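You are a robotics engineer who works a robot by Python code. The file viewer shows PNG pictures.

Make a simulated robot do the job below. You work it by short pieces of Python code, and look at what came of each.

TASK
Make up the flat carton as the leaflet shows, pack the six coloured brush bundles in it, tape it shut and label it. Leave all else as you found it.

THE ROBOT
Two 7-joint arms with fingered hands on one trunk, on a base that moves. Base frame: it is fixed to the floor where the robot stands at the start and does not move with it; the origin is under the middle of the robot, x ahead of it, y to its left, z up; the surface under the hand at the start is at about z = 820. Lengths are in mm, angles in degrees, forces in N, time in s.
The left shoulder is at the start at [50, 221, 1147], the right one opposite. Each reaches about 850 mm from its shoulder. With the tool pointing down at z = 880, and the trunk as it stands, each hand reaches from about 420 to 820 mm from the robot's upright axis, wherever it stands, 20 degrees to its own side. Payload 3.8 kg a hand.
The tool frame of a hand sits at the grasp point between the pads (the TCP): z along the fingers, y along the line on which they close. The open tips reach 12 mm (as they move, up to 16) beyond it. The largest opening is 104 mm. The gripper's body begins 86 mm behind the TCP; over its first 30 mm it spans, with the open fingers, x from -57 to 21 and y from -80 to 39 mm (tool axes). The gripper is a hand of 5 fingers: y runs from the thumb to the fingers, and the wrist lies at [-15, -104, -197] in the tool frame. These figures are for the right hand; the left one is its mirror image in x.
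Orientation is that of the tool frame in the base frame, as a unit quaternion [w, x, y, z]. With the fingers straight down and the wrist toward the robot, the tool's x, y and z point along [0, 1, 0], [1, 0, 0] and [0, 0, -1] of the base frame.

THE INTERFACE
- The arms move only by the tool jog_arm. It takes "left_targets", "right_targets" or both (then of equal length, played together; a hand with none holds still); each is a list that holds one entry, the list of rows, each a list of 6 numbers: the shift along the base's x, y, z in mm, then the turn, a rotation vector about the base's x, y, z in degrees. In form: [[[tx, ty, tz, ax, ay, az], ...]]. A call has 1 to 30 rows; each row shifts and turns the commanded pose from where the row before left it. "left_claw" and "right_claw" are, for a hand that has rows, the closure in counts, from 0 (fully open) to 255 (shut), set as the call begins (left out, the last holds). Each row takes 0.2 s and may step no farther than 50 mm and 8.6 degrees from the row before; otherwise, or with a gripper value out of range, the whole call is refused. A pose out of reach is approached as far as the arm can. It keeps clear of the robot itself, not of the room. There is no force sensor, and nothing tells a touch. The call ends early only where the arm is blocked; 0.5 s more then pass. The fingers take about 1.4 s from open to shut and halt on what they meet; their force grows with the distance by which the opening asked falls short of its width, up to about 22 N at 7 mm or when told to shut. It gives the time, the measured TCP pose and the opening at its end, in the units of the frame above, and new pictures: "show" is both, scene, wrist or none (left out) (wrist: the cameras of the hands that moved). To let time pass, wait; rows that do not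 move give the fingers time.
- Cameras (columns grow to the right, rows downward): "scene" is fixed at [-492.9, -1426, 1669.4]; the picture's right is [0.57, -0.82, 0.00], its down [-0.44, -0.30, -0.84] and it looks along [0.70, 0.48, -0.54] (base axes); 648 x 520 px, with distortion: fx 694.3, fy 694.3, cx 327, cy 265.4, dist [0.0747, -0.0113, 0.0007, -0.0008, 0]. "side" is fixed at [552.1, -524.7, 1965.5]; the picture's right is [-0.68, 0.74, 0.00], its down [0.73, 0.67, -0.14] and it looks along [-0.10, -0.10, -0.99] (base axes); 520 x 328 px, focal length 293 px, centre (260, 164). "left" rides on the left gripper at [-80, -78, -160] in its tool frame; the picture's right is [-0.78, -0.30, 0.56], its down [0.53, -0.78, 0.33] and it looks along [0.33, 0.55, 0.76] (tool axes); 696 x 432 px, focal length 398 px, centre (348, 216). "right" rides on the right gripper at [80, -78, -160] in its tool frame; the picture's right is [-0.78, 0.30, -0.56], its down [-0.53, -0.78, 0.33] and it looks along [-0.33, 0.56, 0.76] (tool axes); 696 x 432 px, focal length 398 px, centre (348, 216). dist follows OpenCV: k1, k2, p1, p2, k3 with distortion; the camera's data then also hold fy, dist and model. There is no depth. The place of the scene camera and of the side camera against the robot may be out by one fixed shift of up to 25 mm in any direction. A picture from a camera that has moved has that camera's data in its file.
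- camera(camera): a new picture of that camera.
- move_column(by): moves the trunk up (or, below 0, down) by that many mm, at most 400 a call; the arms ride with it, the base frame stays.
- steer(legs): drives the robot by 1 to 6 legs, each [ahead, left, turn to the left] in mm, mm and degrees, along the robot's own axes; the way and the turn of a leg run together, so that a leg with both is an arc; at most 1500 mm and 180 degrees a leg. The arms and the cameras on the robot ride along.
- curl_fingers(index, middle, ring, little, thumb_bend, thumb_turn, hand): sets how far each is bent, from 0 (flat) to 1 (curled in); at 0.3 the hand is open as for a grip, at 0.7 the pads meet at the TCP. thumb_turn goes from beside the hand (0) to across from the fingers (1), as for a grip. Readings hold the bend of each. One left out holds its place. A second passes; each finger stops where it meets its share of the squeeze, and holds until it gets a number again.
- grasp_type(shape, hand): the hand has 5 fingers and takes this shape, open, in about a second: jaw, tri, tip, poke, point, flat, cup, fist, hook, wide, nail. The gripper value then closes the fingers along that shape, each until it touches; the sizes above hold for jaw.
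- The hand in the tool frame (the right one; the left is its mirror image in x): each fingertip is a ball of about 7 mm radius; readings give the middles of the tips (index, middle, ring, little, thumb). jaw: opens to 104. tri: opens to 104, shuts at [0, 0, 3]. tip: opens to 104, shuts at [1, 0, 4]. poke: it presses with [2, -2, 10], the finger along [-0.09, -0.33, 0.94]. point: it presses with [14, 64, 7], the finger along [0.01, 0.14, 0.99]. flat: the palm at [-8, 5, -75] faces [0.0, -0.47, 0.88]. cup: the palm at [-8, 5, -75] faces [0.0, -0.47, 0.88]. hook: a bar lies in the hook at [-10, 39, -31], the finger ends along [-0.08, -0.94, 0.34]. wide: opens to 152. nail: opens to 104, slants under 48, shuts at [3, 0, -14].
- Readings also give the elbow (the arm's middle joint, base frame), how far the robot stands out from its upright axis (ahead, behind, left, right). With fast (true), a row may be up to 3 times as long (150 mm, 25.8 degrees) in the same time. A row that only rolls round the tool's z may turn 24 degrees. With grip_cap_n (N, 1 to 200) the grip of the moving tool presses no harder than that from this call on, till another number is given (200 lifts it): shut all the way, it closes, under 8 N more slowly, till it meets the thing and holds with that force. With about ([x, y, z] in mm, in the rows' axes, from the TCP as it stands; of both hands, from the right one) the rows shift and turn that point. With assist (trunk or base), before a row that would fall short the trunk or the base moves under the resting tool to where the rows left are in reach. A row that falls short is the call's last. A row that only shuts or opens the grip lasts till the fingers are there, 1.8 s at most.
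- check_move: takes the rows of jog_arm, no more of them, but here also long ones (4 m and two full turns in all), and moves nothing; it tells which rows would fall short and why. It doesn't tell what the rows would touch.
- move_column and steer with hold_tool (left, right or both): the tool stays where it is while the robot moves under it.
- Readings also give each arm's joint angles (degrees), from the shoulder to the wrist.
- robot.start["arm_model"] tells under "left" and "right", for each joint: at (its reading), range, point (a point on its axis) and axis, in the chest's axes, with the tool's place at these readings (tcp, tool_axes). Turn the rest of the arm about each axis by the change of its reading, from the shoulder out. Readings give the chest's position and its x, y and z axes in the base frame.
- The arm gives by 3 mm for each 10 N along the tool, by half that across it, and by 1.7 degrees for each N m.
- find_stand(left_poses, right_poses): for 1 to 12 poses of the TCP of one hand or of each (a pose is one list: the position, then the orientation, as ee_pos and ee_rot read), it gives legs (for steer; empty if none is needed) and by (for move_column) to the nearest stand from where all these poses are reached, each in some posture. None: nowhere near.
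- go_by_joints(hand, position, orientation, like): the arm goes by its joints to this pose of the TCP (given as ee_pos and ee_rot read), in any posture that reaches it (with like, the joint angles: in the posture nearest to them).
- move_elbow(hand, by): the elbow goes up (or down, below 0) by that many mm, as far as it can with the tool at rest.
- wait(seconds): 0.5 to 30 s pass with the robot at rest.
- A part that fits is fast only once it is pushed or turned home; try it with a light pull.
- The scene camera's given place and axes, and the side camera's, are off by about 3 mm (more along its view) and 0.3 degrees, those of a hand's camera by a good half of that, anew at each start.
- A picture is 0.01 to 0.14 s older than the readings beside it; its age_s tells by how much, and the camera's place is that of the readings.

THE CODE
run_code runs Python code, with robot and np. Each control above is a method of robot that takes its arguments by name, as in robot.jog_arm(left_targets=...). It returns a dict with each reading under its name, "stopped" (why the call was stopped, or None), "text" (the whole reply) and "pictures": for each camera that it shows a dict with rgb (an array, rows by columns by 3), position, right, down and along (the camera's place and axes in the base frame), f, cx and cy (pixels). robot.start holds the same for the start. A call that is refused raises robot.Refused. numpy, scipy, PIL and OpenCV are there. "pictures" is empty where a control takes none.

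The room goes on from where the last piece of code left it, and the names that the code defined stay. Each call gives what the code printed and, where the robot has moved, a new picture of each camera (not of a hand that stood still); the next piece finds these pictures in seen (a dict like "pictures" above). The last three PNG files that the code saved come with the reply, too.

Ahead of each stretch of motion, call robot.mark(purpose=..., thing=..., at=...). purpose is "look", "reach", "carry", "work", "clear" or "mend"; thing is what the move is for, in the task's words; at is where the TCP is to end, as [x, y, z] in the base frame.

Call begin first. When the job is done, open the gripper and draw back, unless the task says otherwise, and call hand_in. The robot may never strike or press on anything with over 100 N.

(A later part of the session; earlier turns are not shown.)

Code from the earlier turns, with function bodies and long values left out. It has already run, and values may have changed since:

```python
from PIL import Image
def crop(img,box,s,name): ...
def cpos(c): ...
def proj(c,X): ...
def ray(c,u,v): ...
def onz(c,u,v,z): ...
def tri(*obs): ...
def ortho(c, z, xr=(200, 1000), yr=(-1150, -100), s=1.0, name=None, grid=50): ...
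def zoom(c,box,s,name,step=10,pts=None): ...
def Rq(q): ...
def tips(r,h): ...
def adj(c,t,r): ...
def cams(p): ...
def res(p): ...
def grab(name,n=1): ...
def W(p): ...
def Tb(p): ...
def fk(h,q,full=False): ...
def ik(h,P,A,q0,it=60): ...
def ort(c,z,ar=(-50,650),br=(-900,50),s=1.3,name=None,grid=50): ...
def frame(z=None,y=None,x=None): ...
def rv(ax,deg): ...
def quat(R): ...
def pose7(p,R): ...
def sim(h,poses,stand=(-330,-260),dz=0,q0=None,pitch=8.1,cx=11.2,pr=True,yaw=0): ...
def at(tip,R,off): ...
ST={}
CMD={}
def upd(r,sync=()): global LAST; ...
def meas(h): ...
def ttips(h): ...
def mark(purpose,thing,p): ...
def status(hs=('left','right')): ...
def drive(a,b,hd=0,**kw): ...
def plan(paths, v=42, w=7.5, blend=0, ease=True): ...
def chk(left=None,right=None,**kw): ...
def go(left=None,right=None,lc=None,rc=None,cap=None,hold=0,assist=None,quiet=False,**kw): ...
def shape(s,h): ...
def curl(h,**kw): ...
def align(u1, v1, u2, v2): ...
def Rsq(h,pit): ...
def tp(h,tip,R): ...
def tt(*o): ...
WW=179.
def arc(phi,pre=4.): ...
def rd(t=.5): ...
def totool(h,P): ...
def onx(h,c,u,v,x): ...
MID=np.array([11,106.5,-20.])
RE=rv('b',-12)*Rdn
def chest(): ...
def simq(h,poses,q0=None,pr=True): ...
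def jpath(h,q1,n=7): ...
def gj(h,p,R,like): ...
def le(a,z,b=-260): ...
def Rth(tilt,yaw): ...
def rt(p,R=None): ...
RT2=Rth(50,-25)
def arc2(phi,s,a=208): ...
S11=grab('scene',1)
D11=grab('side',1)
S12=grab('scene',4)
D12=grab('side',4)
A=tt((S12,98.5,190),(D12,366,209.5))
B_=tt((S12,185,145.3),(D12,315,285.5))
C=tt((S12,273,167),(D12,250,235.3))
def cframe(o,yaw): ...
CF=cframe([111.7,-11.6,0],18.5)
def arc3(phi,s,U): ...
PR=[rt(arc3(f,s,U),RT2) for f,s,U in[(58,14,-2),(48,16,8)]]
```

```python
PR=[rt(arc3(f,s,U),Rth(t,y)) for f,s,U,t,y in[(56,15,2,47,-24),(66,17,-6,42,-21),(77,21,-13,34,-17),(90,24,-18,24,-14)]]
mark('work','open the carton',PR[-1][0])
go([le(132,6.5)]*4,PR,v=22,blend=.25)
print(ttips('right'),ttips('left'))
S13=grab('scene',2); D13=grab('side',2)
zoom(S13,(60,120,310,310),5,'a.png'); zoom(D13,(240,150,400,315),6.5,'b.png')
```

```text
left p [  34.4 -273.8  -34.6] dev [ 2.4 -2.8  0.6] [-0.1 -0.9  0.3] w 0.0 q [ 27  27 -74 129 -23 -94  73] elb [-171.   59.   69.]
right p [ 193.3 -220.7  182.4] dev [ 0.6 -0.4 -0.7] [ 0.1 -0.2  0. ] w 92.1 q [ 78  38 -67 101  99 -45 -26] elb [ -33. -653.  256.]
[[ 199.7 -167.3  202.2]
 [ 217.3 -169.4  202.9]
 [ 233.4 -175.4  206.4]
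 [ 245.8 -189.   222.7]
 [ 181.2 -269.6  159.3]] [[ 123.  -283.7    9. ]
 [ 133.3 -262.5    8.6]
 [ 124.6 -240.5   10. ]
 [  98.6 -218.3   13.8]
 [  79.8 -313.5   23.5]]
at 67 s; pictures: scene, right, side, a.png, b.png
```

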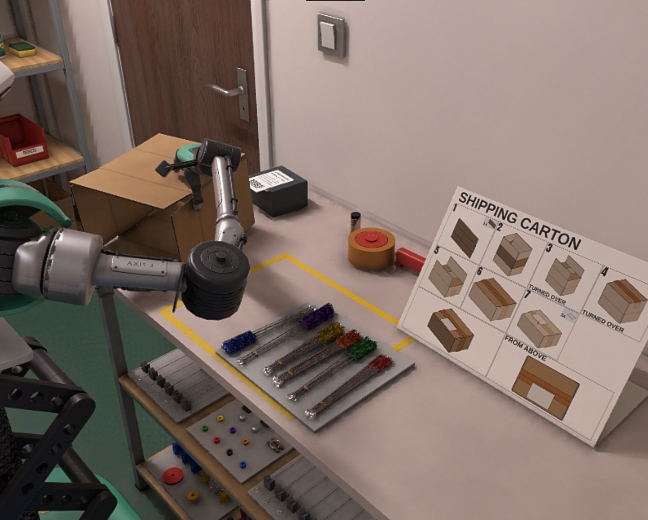

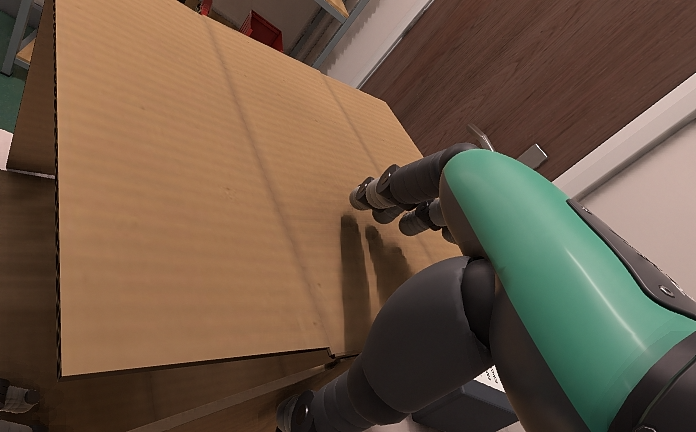

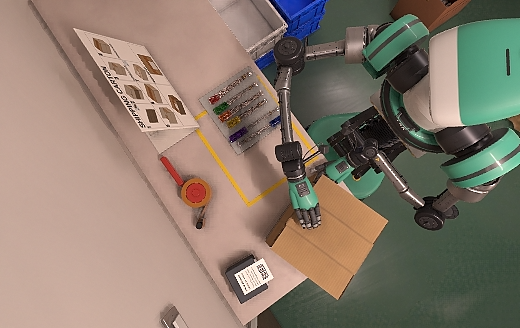

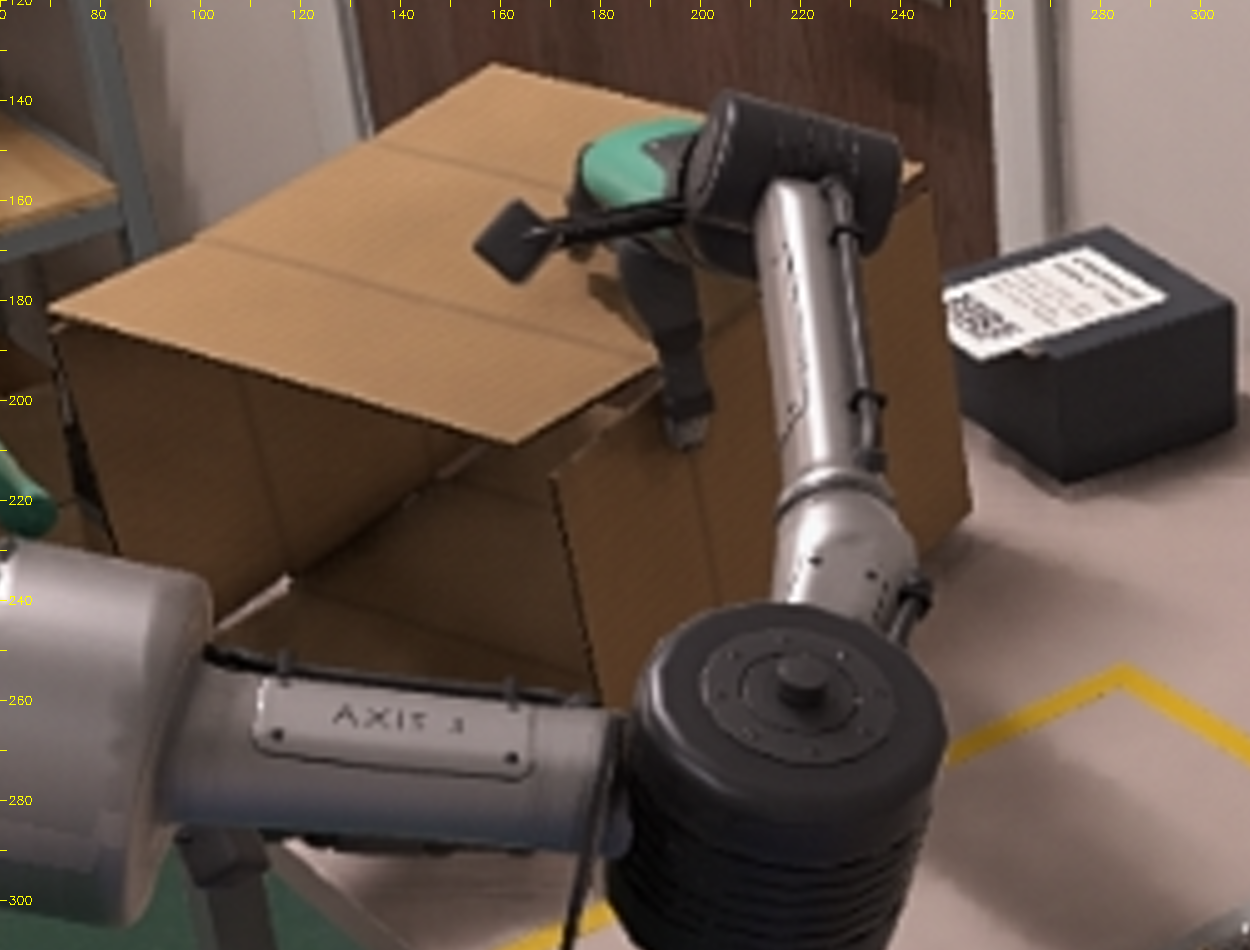

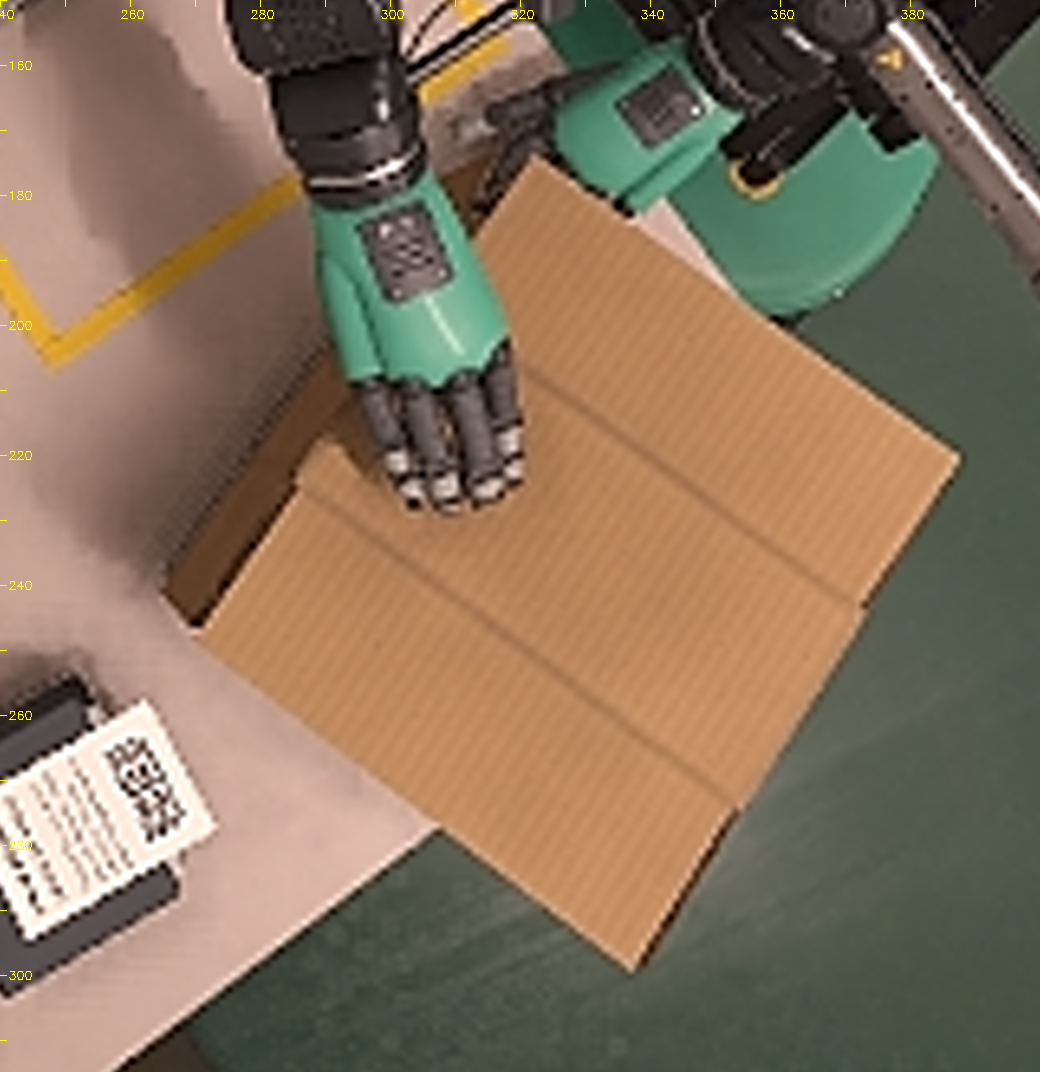

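```python
E=tt((S13,98.8,167.8),(D13,373,243.5)); F=tt((S13,134,148.5),(D13,353.7,274.3)); A=tt((S13,69.5,182),(D13,387.8,220.7)); B_=tt((S13,158.5,132.5),(D13,337.3,299.5)); C=tt((S13,244.5,153),(D13,269.5,247.8)); G=tt((S13,162.5,208.5),(D13,322,173.7))
print(Tb(onz(S13,118,235.5,822)),Tb(onz(S13,254,222,824)),Tb(onz(D13,264.5,241.5,824)))
print('yaw',np.degrees(np.arctan2(*(B_-A)[[1,0]])),np.degrees(np.arctan2(*(C-B_)[[1,0]]))+90)
print(ST['right_fingertips'],ST['right_bend'])
```

```text
[ 94.1 -13.3 186.2] [1.0, 1.0]
[202.6  23.7 190.5] [1.9, 1.9]
[ 11.8 -42.6 187.8] [1.0, 1.0]
[288.4  51.2 199.4] [0.5, 0.5]
[ 368.3 -191.6  200.1] [0.8, 0.8]
[  92.5 -283.7  188.9] [0.7, 0.7]
[112.   -8.6   2. ] [ 392.  -177.9    4. ] [ 381.8 -196.1    4. ]
yaw 18.744020181387537 18.22520646552411
[[6.7, 56.8, 3.7], [-10.9, 59.1, 4.0], [-28.0, 58.7, 0.1], [-43.4, 56.0, -18.9], [0.0, -55.5, 0.5]] [0.31, 0.3, 0.3, 0.3, 0.38, 0.97]
at 67 s; pictures: none, as the robot has not moved
```

```python
TH_=np.array([0,-57,1.])
PR=[rt(CF(-14,267.5,155),Rth(20,-14)),rt(CF(-5,267.5,151),Rth(17,-14))]
mark('work','hold the carton square',PR[-1][0])
go(right=PR,v=7,w=2)
print(ttips('right'),ST['right_bend'])
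S14=grab('scene',2); D14=grab('side',2)
zoom(S14,(60,120,310,310),5,'a.png'); zoom(D14,(240,150,400,315),6.5,'b.png')
```

```text
right p [ 201.6 -212.8  174.8] dev [-3.4  1.4  6.2] [ 1.3 -0.7  0.3] w 99.0 q [ 82  34 -69  96  97 -50 -24] elb [ -15. -627.  264.]
[[ 208.7 -155.8  190.2]
 [ 225.1 -156.7  191.5]
 [ 241.9 -165.3  193.4]
 [ 254.7 -177.3  210.7]
 [ 187.8 -266.   154.3]] [0.29, 0.28, 0.3, 0.3, 0.33, 0.97]
at 69 s; pictures: scene, right, left, side, a.png, b.png
```

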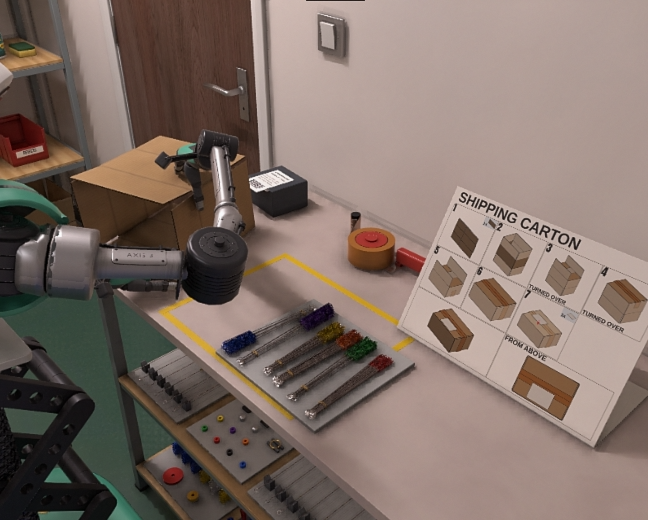

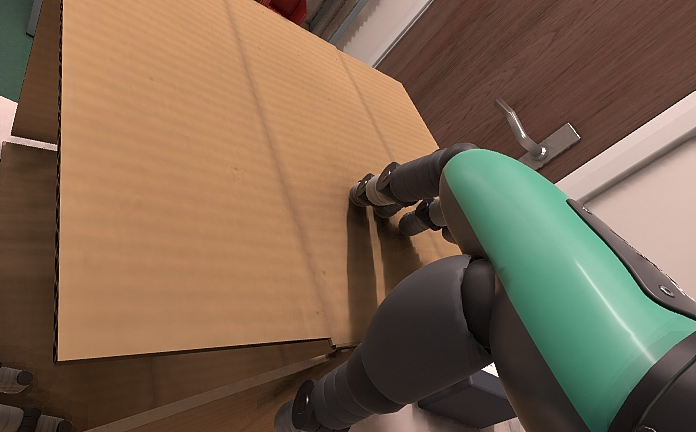

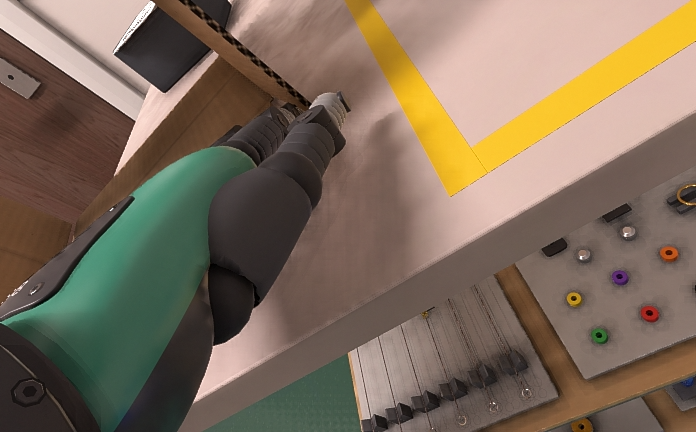

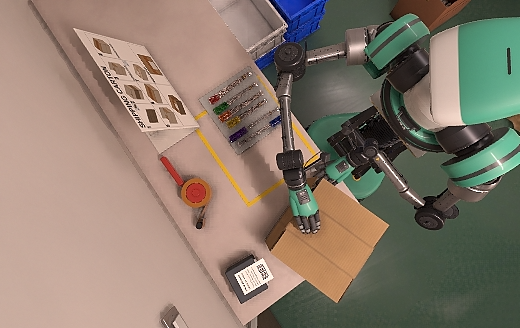

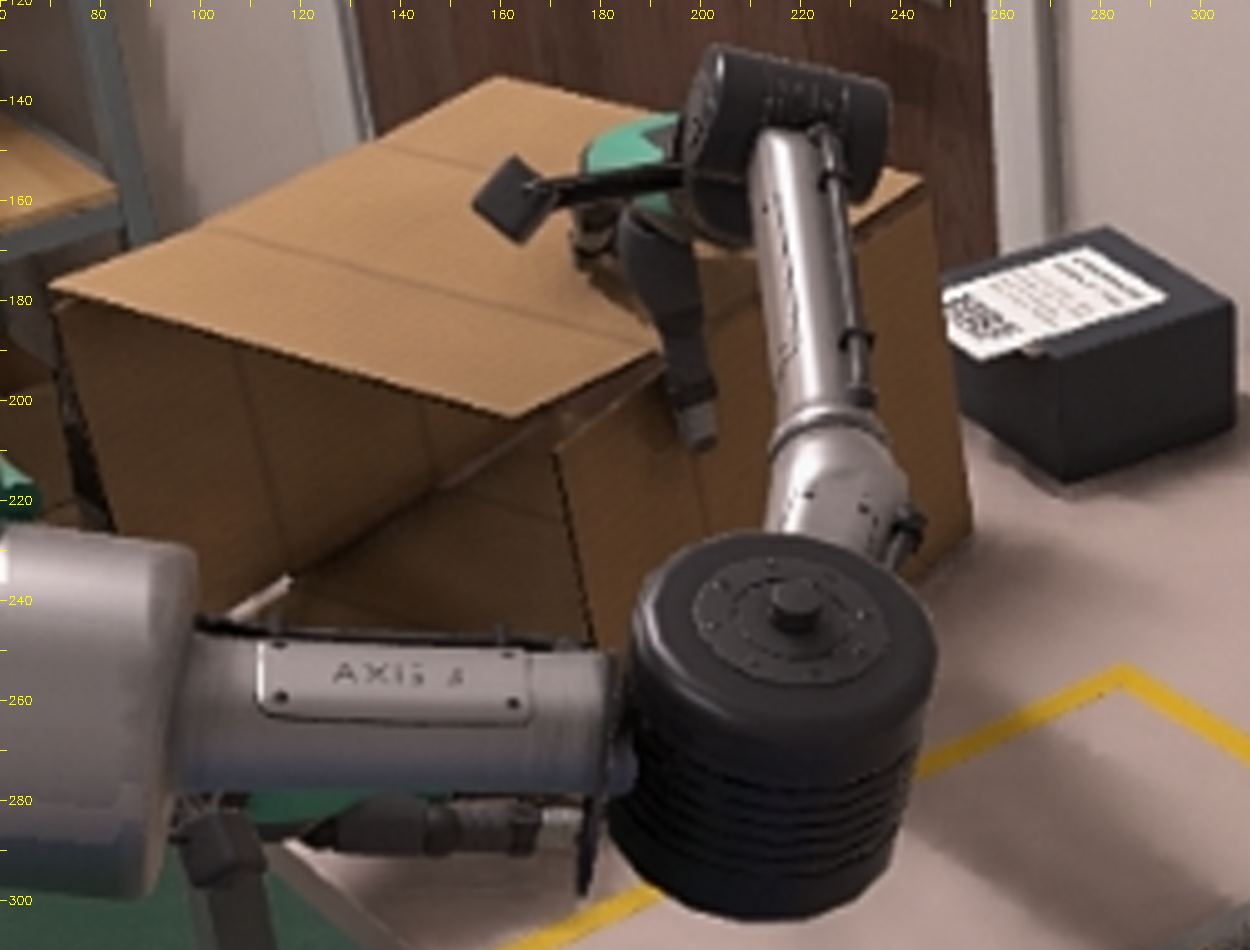

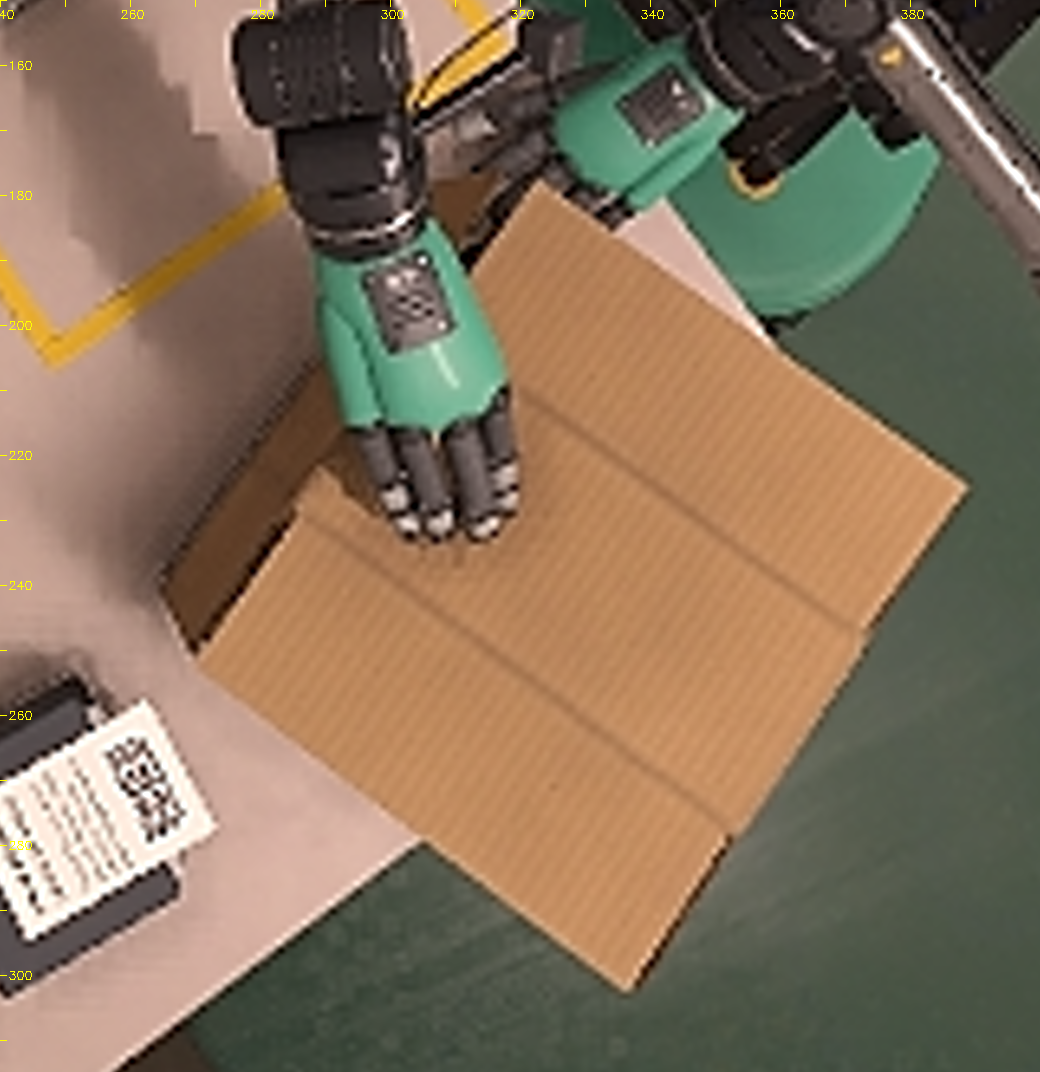

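```python
def cc(p,o=None,yaw=18.6):
    o=np.array([111.7,-9,0]) if o is None else o
    d=rv('z',-yaw).apply(np.array(p)-o); return np.array([d[0],-d[1],d[2]])
for nm,o in dict(ntl=((S14,70,176.8),(D14,389,225)),ftl=((S14,160,135),(D14,336.8,303)),ftr=((S14,244.5,155.3),(D14,269.5,251.3)),ntr=((S14,162.5,203.3),(D14,323,177.7)),crl=((S14,101,165),(D14,373.3,247.3)),fbr=((S14,254.3,226),(D14,264.5,241))).items():
    X,e=tri(*o); print(nm,Tb(X),cc(Tb(X)),e)
R14=grab('right',2)
for nm,o in dict(ntl=((R14,57,361),(S14,162.5,203.3)),Onear=((R14,56,146),(S14,118,235.5))).items():
    X,e=tri(*o); print(nm,Tb(X),cc(Tb(X)),e)
print(cc(Tb(onz(R14,13,136,824))),cc(Tb(onz(R14,2,142,824))))
print([cc(p) for p in ttips('left')])
```

```text
ntl [ 19.3 -31.8 194. ] [-94.9  -7.9 194. ] [1.2, 1.2]
ftl [296.4  62.3 187.7] [197.8  -8.7 187.7] [1.6, 1.6]
ftr [ 375.2 -181.4  189.2] [194.7 247.4 189.2] [0.7, 0.7]
ntr [  99.5 -272.   193.8] [-95.4 245.3 193.8] [0.1, 0.1]
crl [102.3  -5.2 188.2] [ -7.7  -6.6 188.2] [2.5, 2.5]
fbr [ 379.8 -197.     5.1] [194.1 263.7   5.1] [1.2, 1.2]
ntl [  99.7 -273.1  194.1] [-95.7 246.5 194.1] [0.6, 0.6]
Onear [ 65.4 -99.3  64.5] [-72.7  70.8  64.5] [8.4, 8.4]
[-91.2   1.    4. ] [-97.2   9.5   4. ]
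[array([-78.6, 263.6,  10. ]), array([-61.8, 245.8,   9.1]), array([-62.5, 222.1,  10.3]), array([-80. , 192.8,  14.1]), array([-128.3,  277. ,   23.8])]
at 69 s; pictures: none, as the robot has not moved
```

```python
CY=18.6; CF=cframe([111.7,-9,0],CY)
FD=np.array([0,.8,.6])
def Rhs(az,pitch=0,roll=0):
    # left flat hand, thumb up, fingers pointing at azimuth az (deg from +a, ccw), pitched down
    R=align(FD,[1,0,0],[1,0,0],[0,0,-1])
    return rv('z',az)*rv('b',pitch)*rv('a',roll)*R
def lt(p,R): return (at(p,R,MID),R)
def flapL(psi,r=62,off=9.5,z=95):
    f=np.radians(psi); return CF(-1-r*np.cos(f)-off*np.sin(f),-4+r*np.sin(f)-off*np.cos(f),z)
print(np.degrees((Rhs(0,25,90)*RE.inv()).as_rotvec()))
PL=[le(122,22,-255),lt(CF(-85,190,45),Rhs(-8,20,80)),lt(CF(-85,90,80),Rhs(-22,12,40)),lt(CF(-112,20,92),Rhs(-28,8,5)),lt(CF(-112,-26,95),Rhs(-30,8)),lt(flapL(0,off=18),Rhs(-30,8))]
FOLD=[lt(flapL(ps),Rhs(az,8)) for ps,az in[(0,-30),(20,-28),(40,-24),(60,-17),(80,-8),(100,2),(120,12),(140,20)]]
simq('left',PL+FOLD)
for p,R in PL+FOLD[::2]: print([cc(x).round().tolist() for x in p+R.apply(np.array([[-11.6,96.3,-23.8],[55.6,72.6,-33],[-40,57,-46.5],[-80,-78,-160]]))])
chk(left=PL+FOLD,blend=.5)
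```

```text
[-0.   0.1  0. ]
l [  22. -266.  -20.] q [  4  18 -57 132 -35 -87  53] err 0 0 elb [-273.   19.   41.] wr [-121. -251.  152.]
l [  -6. -227.   -2.] q [ -9  35 -49 144 -32 -71  60] err 14 2 elb [-325.  101.   79.] wr [-156. -175.  143.]
l [ -40. -155.   53.] q [-66  50  16 144   2  -8  80] err 88 9 elb [-435.  181.  249.] wr [-182.   29.  105.]
l [ -89. -101.  106.] q [-66  14  31 144 -55  47 167] err 14 1 elb [-530.   40.  225.] wr [-221.   85.  119.]
l [-104.  -54.  116.] q [-66  13  40 140 -47  59 171] err 2 0 elb [-531.   39.  228.] wr [-231.  130.  130.]
l [-56. -42. 116.] q [-66  31  40 137 -36  46 167] err 2 0 elb [-493.  121.  239.] wr [-182.  141.  130.]
l [-54. -50. 116.] q [-66  32  39 138 -36  44 166] err 3 1 elb [-490.  125.  239.] wr [-179.  133.  130.]
l [-45. -74. 116.] q [-66  35  35 141 -35  36 164] err 8 2 elb [-484.  132.  240.] wr [-174.  105.  132.]
l [-28. -98. 116.] q [-66  42  30 144 -23  22 151] err 18 3 elb [-462.  158.  245.] wr [-163.   73.  134.]
l [  -3. -120.  116.] q [-64  46  20 144  10   9 115] err 31 3 elb [-446.  170.  241.] wr [-170.   43.  115.]
l [  28. -137.  116.] q [-50  32   6 144  21  -5  92] err 45 5 elb [-463.  110.  172.] wr [-161.   -4.  105.]
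l [  63. -147.  116.] q [-41  12  -4 144  12 -15  85] err 32 3 elb [-465.   10.  116.] wr [-143.  -57.  110.]
l [  97. -147.  116.] q [-35  -1 -11 144 -13 -19  98] err 0 0 elb [-445.  -57.   92.] wr [-121.  -95.  129.]
l [ 124. -136.  116.] q [-29  -4 -14 140 -37 -24 117] err 0 0 elb [-420.  -74.   76.] wr [ -98. -116.  129.]
[[-86.0, 254.0, 24.0], [-88.0, 183.0, 28.0], [-136.0, 268.0, 38.0], [-296.0, 256.0, 121.0]]
[[-104.0, 206.0, 49.0], [-101.0, 135.0, 40.0], [-155.0, 213.0, 64.0], [-314.0, 175.0, 140.0]]
[[-101.0, 98.0, 97.0], [-104.0, 46.0, 48.0], [-146.0, 89.0, 124.0], [-283.0, -4.0, 197.0]]
[[-121.0, 18.0, 115.0], [-144.0, -6.0, 52.0], [-154.0, -6.0, 149.0], [-266.0, -133.0, 214.0]]
[[-119.0, -29.0, 119.0], [-146.0, -50.0, 56.0], [-150.0, -56.0, 153.0], [-254.0, -189.0, 217.0]]
[[-70.0, -25.0, 119.0], [-97.0, -46.0, 56.0], [-101.0, -52.0, 153.0], [-205.0, -185.0, 217.0]]
[[-70.0, -17.0, 119.0], [-97.0, -38.0, 56.0], [-101.0, -44.0, 153.0], [-205.0, -177.0, 217.0]]
[[-62.0, 26.0, 119.0], [-91.0, 8.0, 56.0], [-96.0, 2.0, 153.0], [-213.0, -119.0, 217.0]]
[[-29.0, 55.0, 119.0], [-62.0, 46.0, 56.0], [-68.0, 42.0, 153.0], [-214.0, -43.0, 217.0]]
[[14.0, 57.0, 119.0], [-20.0, 60.0, 56.0], [-27.0, 57.0, 153.0], [-193.0, 28.0, 217.0]]
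23 rows: left hand would fall short: row 3, 4, 5, 6, 7, 8, 9, 10, 11, 12, 13, 14 (row 3: joint 4 at its end (1 is at the shoulder); short by 18.0 mm and 4.0 degrees; another posture of the arm reaches the last pose; with assist the robot looks for a place from which the rows are in reach)
left fingertips at the last pose, as now bent (base frame): [[462.0, -214.0, 939.0], [469.0, -211.0, 915.0], [457.0, -214.0, 894.0], [430.0, -225.0, 876.0], [422.0, -225.0, 973.0]]
at 69 s; pictures: scene, side
```

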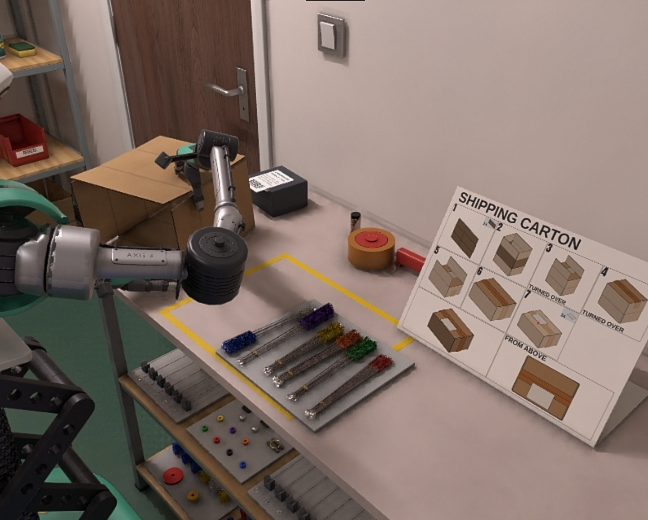

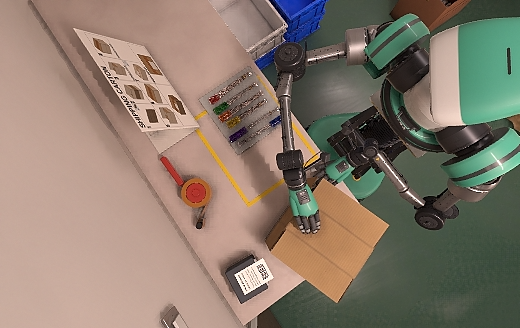

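```python
for stand in[(-430,-271),(-450,-230)]:
    print(stand)
    sim('right',[CMD['right']],stand=stand,q0=ST['right_joint angles'])
    sim('left',[CMD['left']]+PL+FOLD[::2]+FOLD[-1:],stand=stand,q0=ST['left_joint angles'])
```

```text
(-430, -271)
r [ 205. -214.  169.] q [ 82  13 -56  57  96 -64 -45] err 0 0 elb [ -97. -534.  260.] wr [ 181. -371.  327.]
l [  32. -271.  -35.] q [ 34  23 -62 114 -11 -84  65] err 0 0 elb [-246.   39.   81.] wr [-111. -256.  136.]
l [  22. -266.  -20.] q [ 27  21 -56 118 -14 -85  59] err 0 0 elb [-270.   30.   66.] wr [-121. -251.  152.]
l [  -6. -227.   -2.] q [ 18  36 -50 132 -10 -71  64] err 0 0 elb [-319.  105.   85.] wr [-158. -174.  153.]
l [ -40. -155.   53.] q [-23  65  -7 140  11 -19  90] err 0 0 elb [-421.  212.  201.] wr [-183.   -8.  144.]
l [ -89. -101.  106.] q [-63  62  29 137   1  17 132] err 0 0 elb [-489.  215.  262.] wr [-222.   78.  127.]
l [-104.  -54.  116.] q [-66  53  38 133 -15  31 154] err 0 0 elb [-526.  196.  261.] wr [-232.  130.  129.]
l [-56. -42. 116.] q [-59  64  35 126  -6  29 152] err 0 0 elb [-476.  219.  260.] wr [-184.  141.  129.]
l [-54. -50. 116.] q [-59  65  33 126  -4  27 150] err 0 0 elb [-470.  222.  261.] wr [-181.  133.  129.]
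l [-28. -98. 116.] q [-46  70  18 132  30  12 116] err 0 0 elb [-437.  228.  251.] wr [-174.   71.  129.]
l [  28. -137.  116.] q [-18  32  -2 134  30 -19  89] err 0 0 elb [-464.  102.   90.] wr [-159.  -15.  129.]
l [  97. -147.  116.] q [ -8   2  -9 127 -11 -29 102] err 0 0 elb [-433.  -43.   38.] wr [-120.  -95.  129.]
l [ 124. -136.  116.] q [ -3  -2 -11 123 -29 -32 115] err 0 0 elb [-409.  -64.   35.] wr [ -98. -116.  129.]
(-450, -230)
r [ 205. -214.  169.] q [ 82  14 -53  50  97 -68 -52] err 0 0 elb [-116. -497.  265.] wr [ 181. -371.  327.]
l [  32. -271.  -35.] q [ 38  15 -64 105 -11 -84  66] err 0 0 elb [-244.   41.   83.] wr [-111. -256.  136.]
l [  22. -266.  -20.] q [ 37  16 -63 109 -11 -86  65] err 0 0 elb [-247.   45.   82.] wr [-121. -251.  152.]
l [  -6. -227.   -2.] q [ 29  31 -59 125 -10 -75  69] err 0 0 elb [-290.  120.   87.] wr [-158. -174.  153.]
l [ -40. -155.   53.] q [ -3  59 -26 137   8 -27  92] err 0 0 elb [-403.  236.  165.] wr [-183.   -8.  144.]
l [ -89. -101.  106.] q [-47  69  13 138  31   9 103] err 0 0 elb [-465.  266.  246.] wr [-222.   78.  128.]
l [-104.  -54.  116.] q [-63  63  31 135   0  21 140] err 0 0 elb [-503.  259.  264.] wr [-231.  130.  129.]
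l [-56. -42. 116.] q [-52  72  25 128  10  20 137] err 0 0 elb [-453.  273.  265.] wr [-184.  141.  129.]
l [-54. -50. 116.] q [-50  74  22 128  15  19 133] err 0 0 elb [-445.  275.  266.] wr [-181.  133.  129.]
l [-28. -98. 116.] q [-22  67  -4 132  43   3  99] err 0 0 elb [-433.  258.  210.] wr [-174.   71.  129.]
l [  28. -137.  116.] q [-11  23  -9 131  23 -25  89] err 0 0 elb [-460.  101.   61.] wr [-159.  -15.  129.]
l [  97. -147.  116.] q [ -3   0 -16 122 -22 -31 110] err 0 0 elb [-426.  -18.   35.] wr [-120.  -95.  129.]
l [ 124. -136.  116.] q [  2  -4 -17 117 -38 -34 123] err 0 0 elb [-403.  -35.   35.] wr [ -98. -116.  129.]
at 69 s; pictures: none, as the robot has not moved
```

```python
keep=dict(CMD)
mark('reach','left short flap',PL[-1][0])
r=drive(-445,-271,hold_tool='both'); print(r['stopped'])
CMD.update(keep); status(); print(ttips('right'),ST['right_bend'])
```

```text
stand [-448.8 -268.5] 0.10000000000000142
None
left p [  29.7 -273.1  -33.8] dev [-2.3 -2.1  1.4] [-0.1 -1.1  0.1] w 96.0 q [ 38  22 -64 111  -9 -82  67] elb [-252.   38.   90.]
right p [ 200.6 -212.3  177.2] dev [-4.3  1.9  8.6] [ 1.5 -0.9 -0.6] w 102.9 q [ 87  13 -64  50 106 -60 -50] elb [-113. -528.  286.]
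[[ 208.5 -157.3  192.8]
 [ 225.5 -159.8  192.9]
 [ 241.6 -165.5  196.2]
 [ 254.2 -177.7  213.4]
 [ 186.4 -266.3  156. ]] [0.31, 0.3, 0.3, 0.3, 0.3, 0.97]
at 73 s; pictures: scene, right, left, side
```

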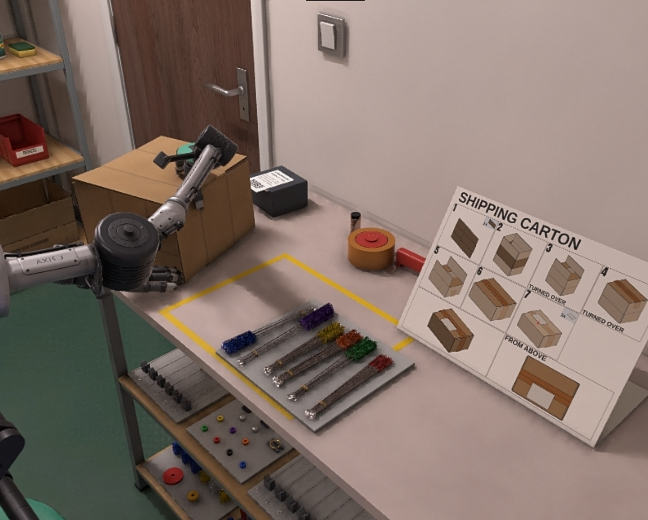

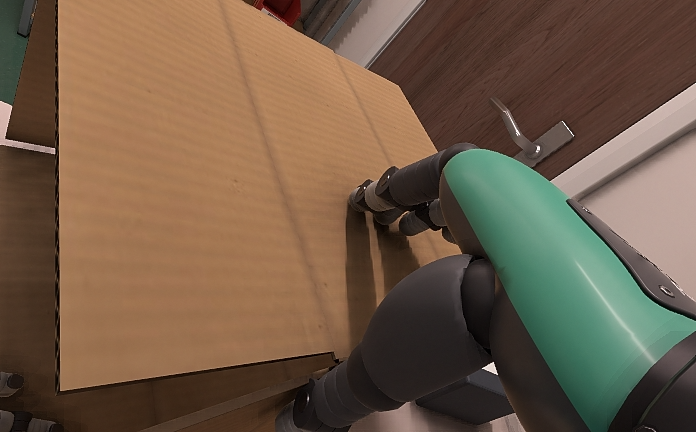

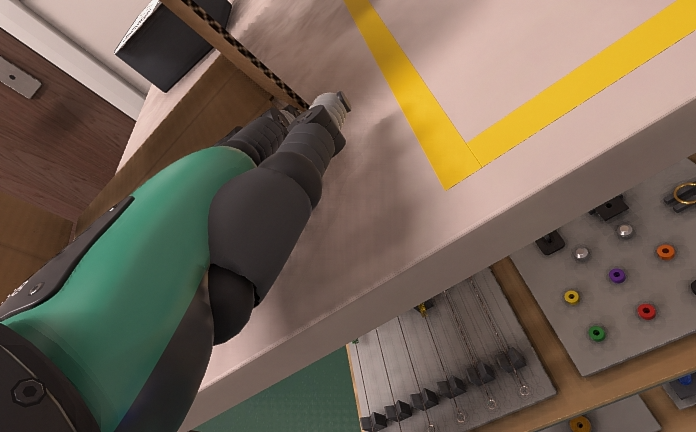

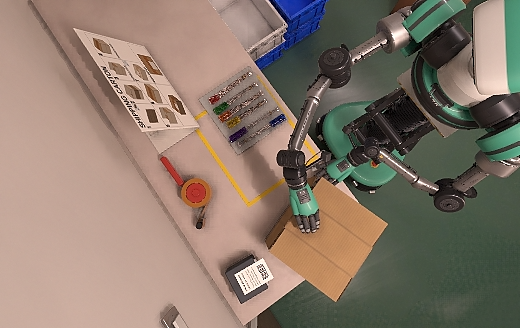

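```python
import re,ast
def cmd_off(h):
    r=robot.check_move(**{h+'_targets':[[[0,0,0,0,0,0]]]})
    t=np.array(ast.literal_eval(re.search(r'(\[\[.*\]\])',r['text']).group(1)))
    return (Tb(t)-ttips(h)).mean(0)
print(cmd_off('right'),cmd_off('left'))
for h in CMD: CMD[h]=(meas(h)[0]+cmd_off(h),meas(h)[1])
chk(left=PL+FOLD,blend=.5)
```

```text
[ 1.6  0.1 -0.7] [ 0.3 -0.4 -0.2]
23 rows: every row is in reach
left fingertips at the last pose, as now bent (base frame): [[461.0, -214.0, 939.0], [469.0, -210.0, 915.0], [457.0, -212.0, 894.0], [430.0, -224.0, 876.0], [422.0, -223.0, 973.0]]
at 73 s; pictures: scene, side
```

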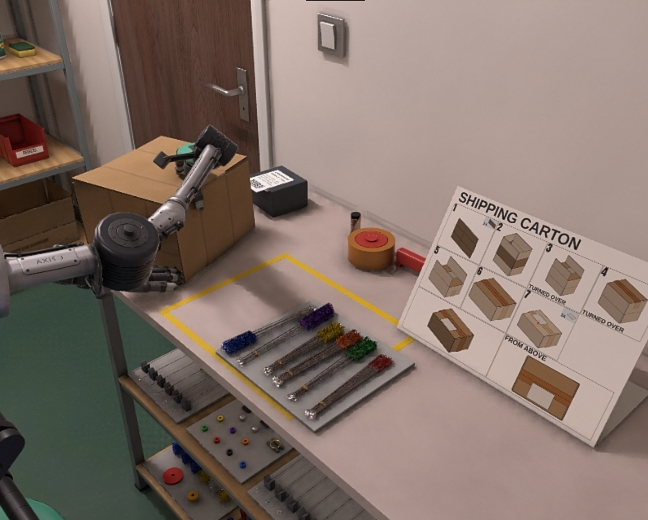

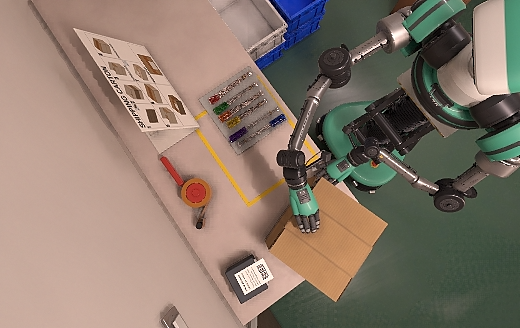

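```python
mark('work','hold the carton square',CMD['right'][0]+[0,0,-9])
go(right=[(CMD['right'][0]+[2,0,-9],rv('a',-1)*CMD['right'][1])],v=5)
print(ttips('right')[:3])
mark('reach','left short flap',PL[-1][0])
go(left=PL,blend=.5,v=38)
print([cc(p) for p in ttips('left')]); status(['right'])
```

```text
right p [ 202.4 -212.5  176.9] dev [-1.8 -0.2  9.4] [ 1.2 -0.8  0.1] w 94.5 q [ 87  12 -64  50 106 -59 -51] elb [-113. -529.  283.]
[[ 210.  -157.6  193.4]
 [ 224.3 -159.8  192.3]
 [ 243.  -165.6  196.6]]
left p [-57.3 -41.4 117.1] dev [-0.9  0.6  1. ] [-0.1 -0.  -0. ] w 0.0 q [-58  70  33 123   2  27 147] elb [-469.  231.  266.]
[array([-71.1, -27.8, 120.4]), array([-64.9, -22.3,  97.5]), array([-73.2, -29.9,  75.8]), array([-98.1, -47.2,  58.3]), array([-101.7,  -53.2,  154.3])]
right p [ 202.  -212.3  176.8] dev [-2.2 -0.1  9.3] [ 1.3 -0.8  0.4] w 96.0 q [ 87  12 -64  50 106 -60 -51] elb [-113. -529.  283.]
at 78 s; pictures: scene, right, left, side
```

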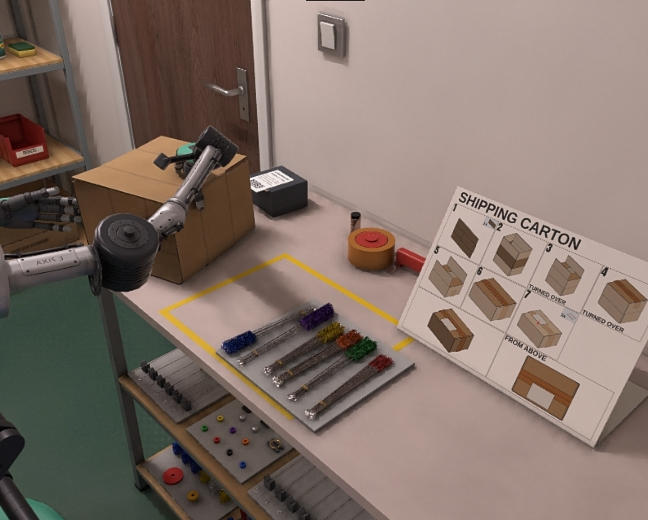

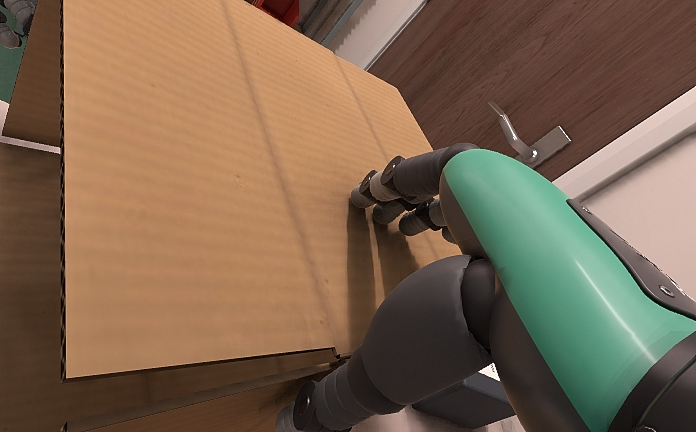

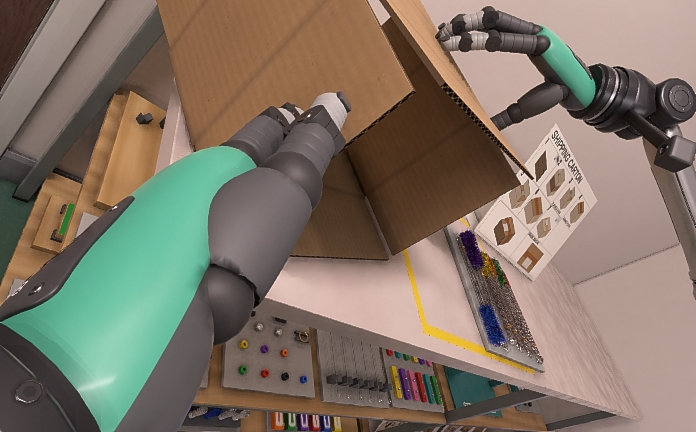

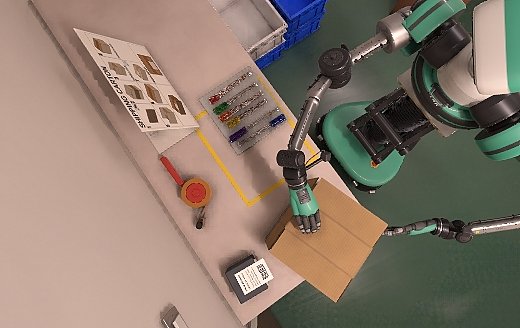

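```python
mark('work','left short flap',FOLD[-1][0])
go(left=FOLD,blend=.3,v=22)
print([cc(p) for p in ttips('left')]); status(['right'])
L15=grab('left',1); S15=grab('scene',1); Image.fromarray(L15['rgb']).save('a.png')
BACK=[lt(flapL(ps),Rhs(az,8)) for ps,az in[(120,12),(100,2),(80,-8),(60,-15)]]
go(left=BACK,blend=.3,v=25)
```

```text
left p [ 122.5 -136.1  114.7] dev [-1.9  0.2 -1.4] [-0.   0.3  0.3] w 0.0 q [  3  10 -17 119 -34 -38 132] elb [-395.   -8.   37.]
[array([ 29.6,  44.6, 117.8]), array([37.1, 45.2, 93.7]), array([26.3, 44.7, 73.2]), array([-3. , 52.7, 56. ]), array([ -9.1,  51.9, 152. ])]
right p [ 206.5 -212.   176.8] dev [2.3 0.3 9.3] [ 1.4 -0.5 -0.5] w 96.0 q [ 87  12 -64  50 106 -59 -50] elb [-112. -525.  282.]
left p [  -1.2 -122.5  115.5] dev [ 0.1  0.8 -0.6] [-0.  -0.3  0.2] w 0.0 q [-20  56  -4 131   4  -6 133] elb [-452.  191.  164.]
at 84 s; pictures: scene, left, side, a.png
```

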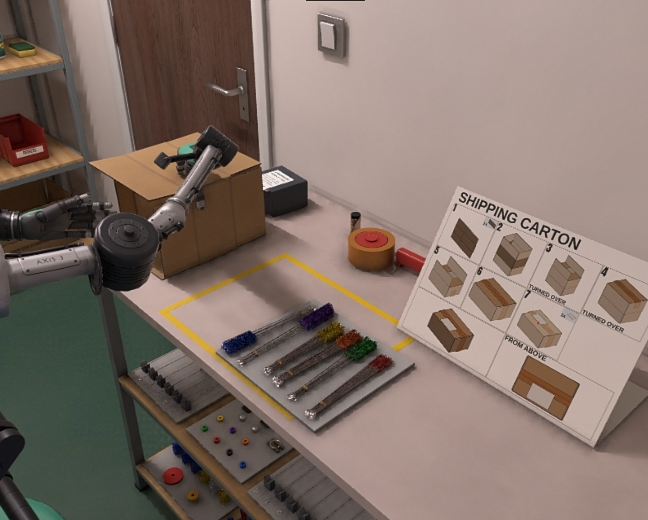

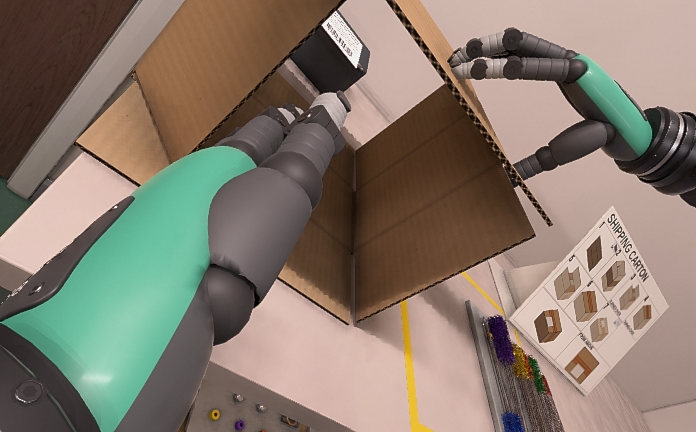

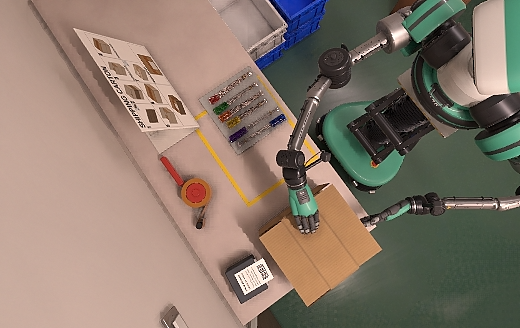

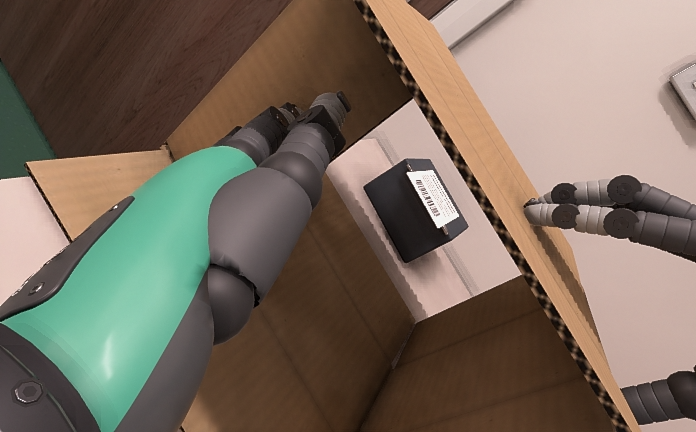

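```python
S16=grab('scene',3); D16=grab('side',3); L16=grab('left',2); R16=grab('right',2)
zoom(S16,(70,110,300,300),5.5,'a.png'); zoom(D16,(245,170,400,315),7,'b.png'); Image.fromarray(R16['rgb']).save('c.png')
```

```text
at 88 s; pictures: a.png, b.png, c.png
```

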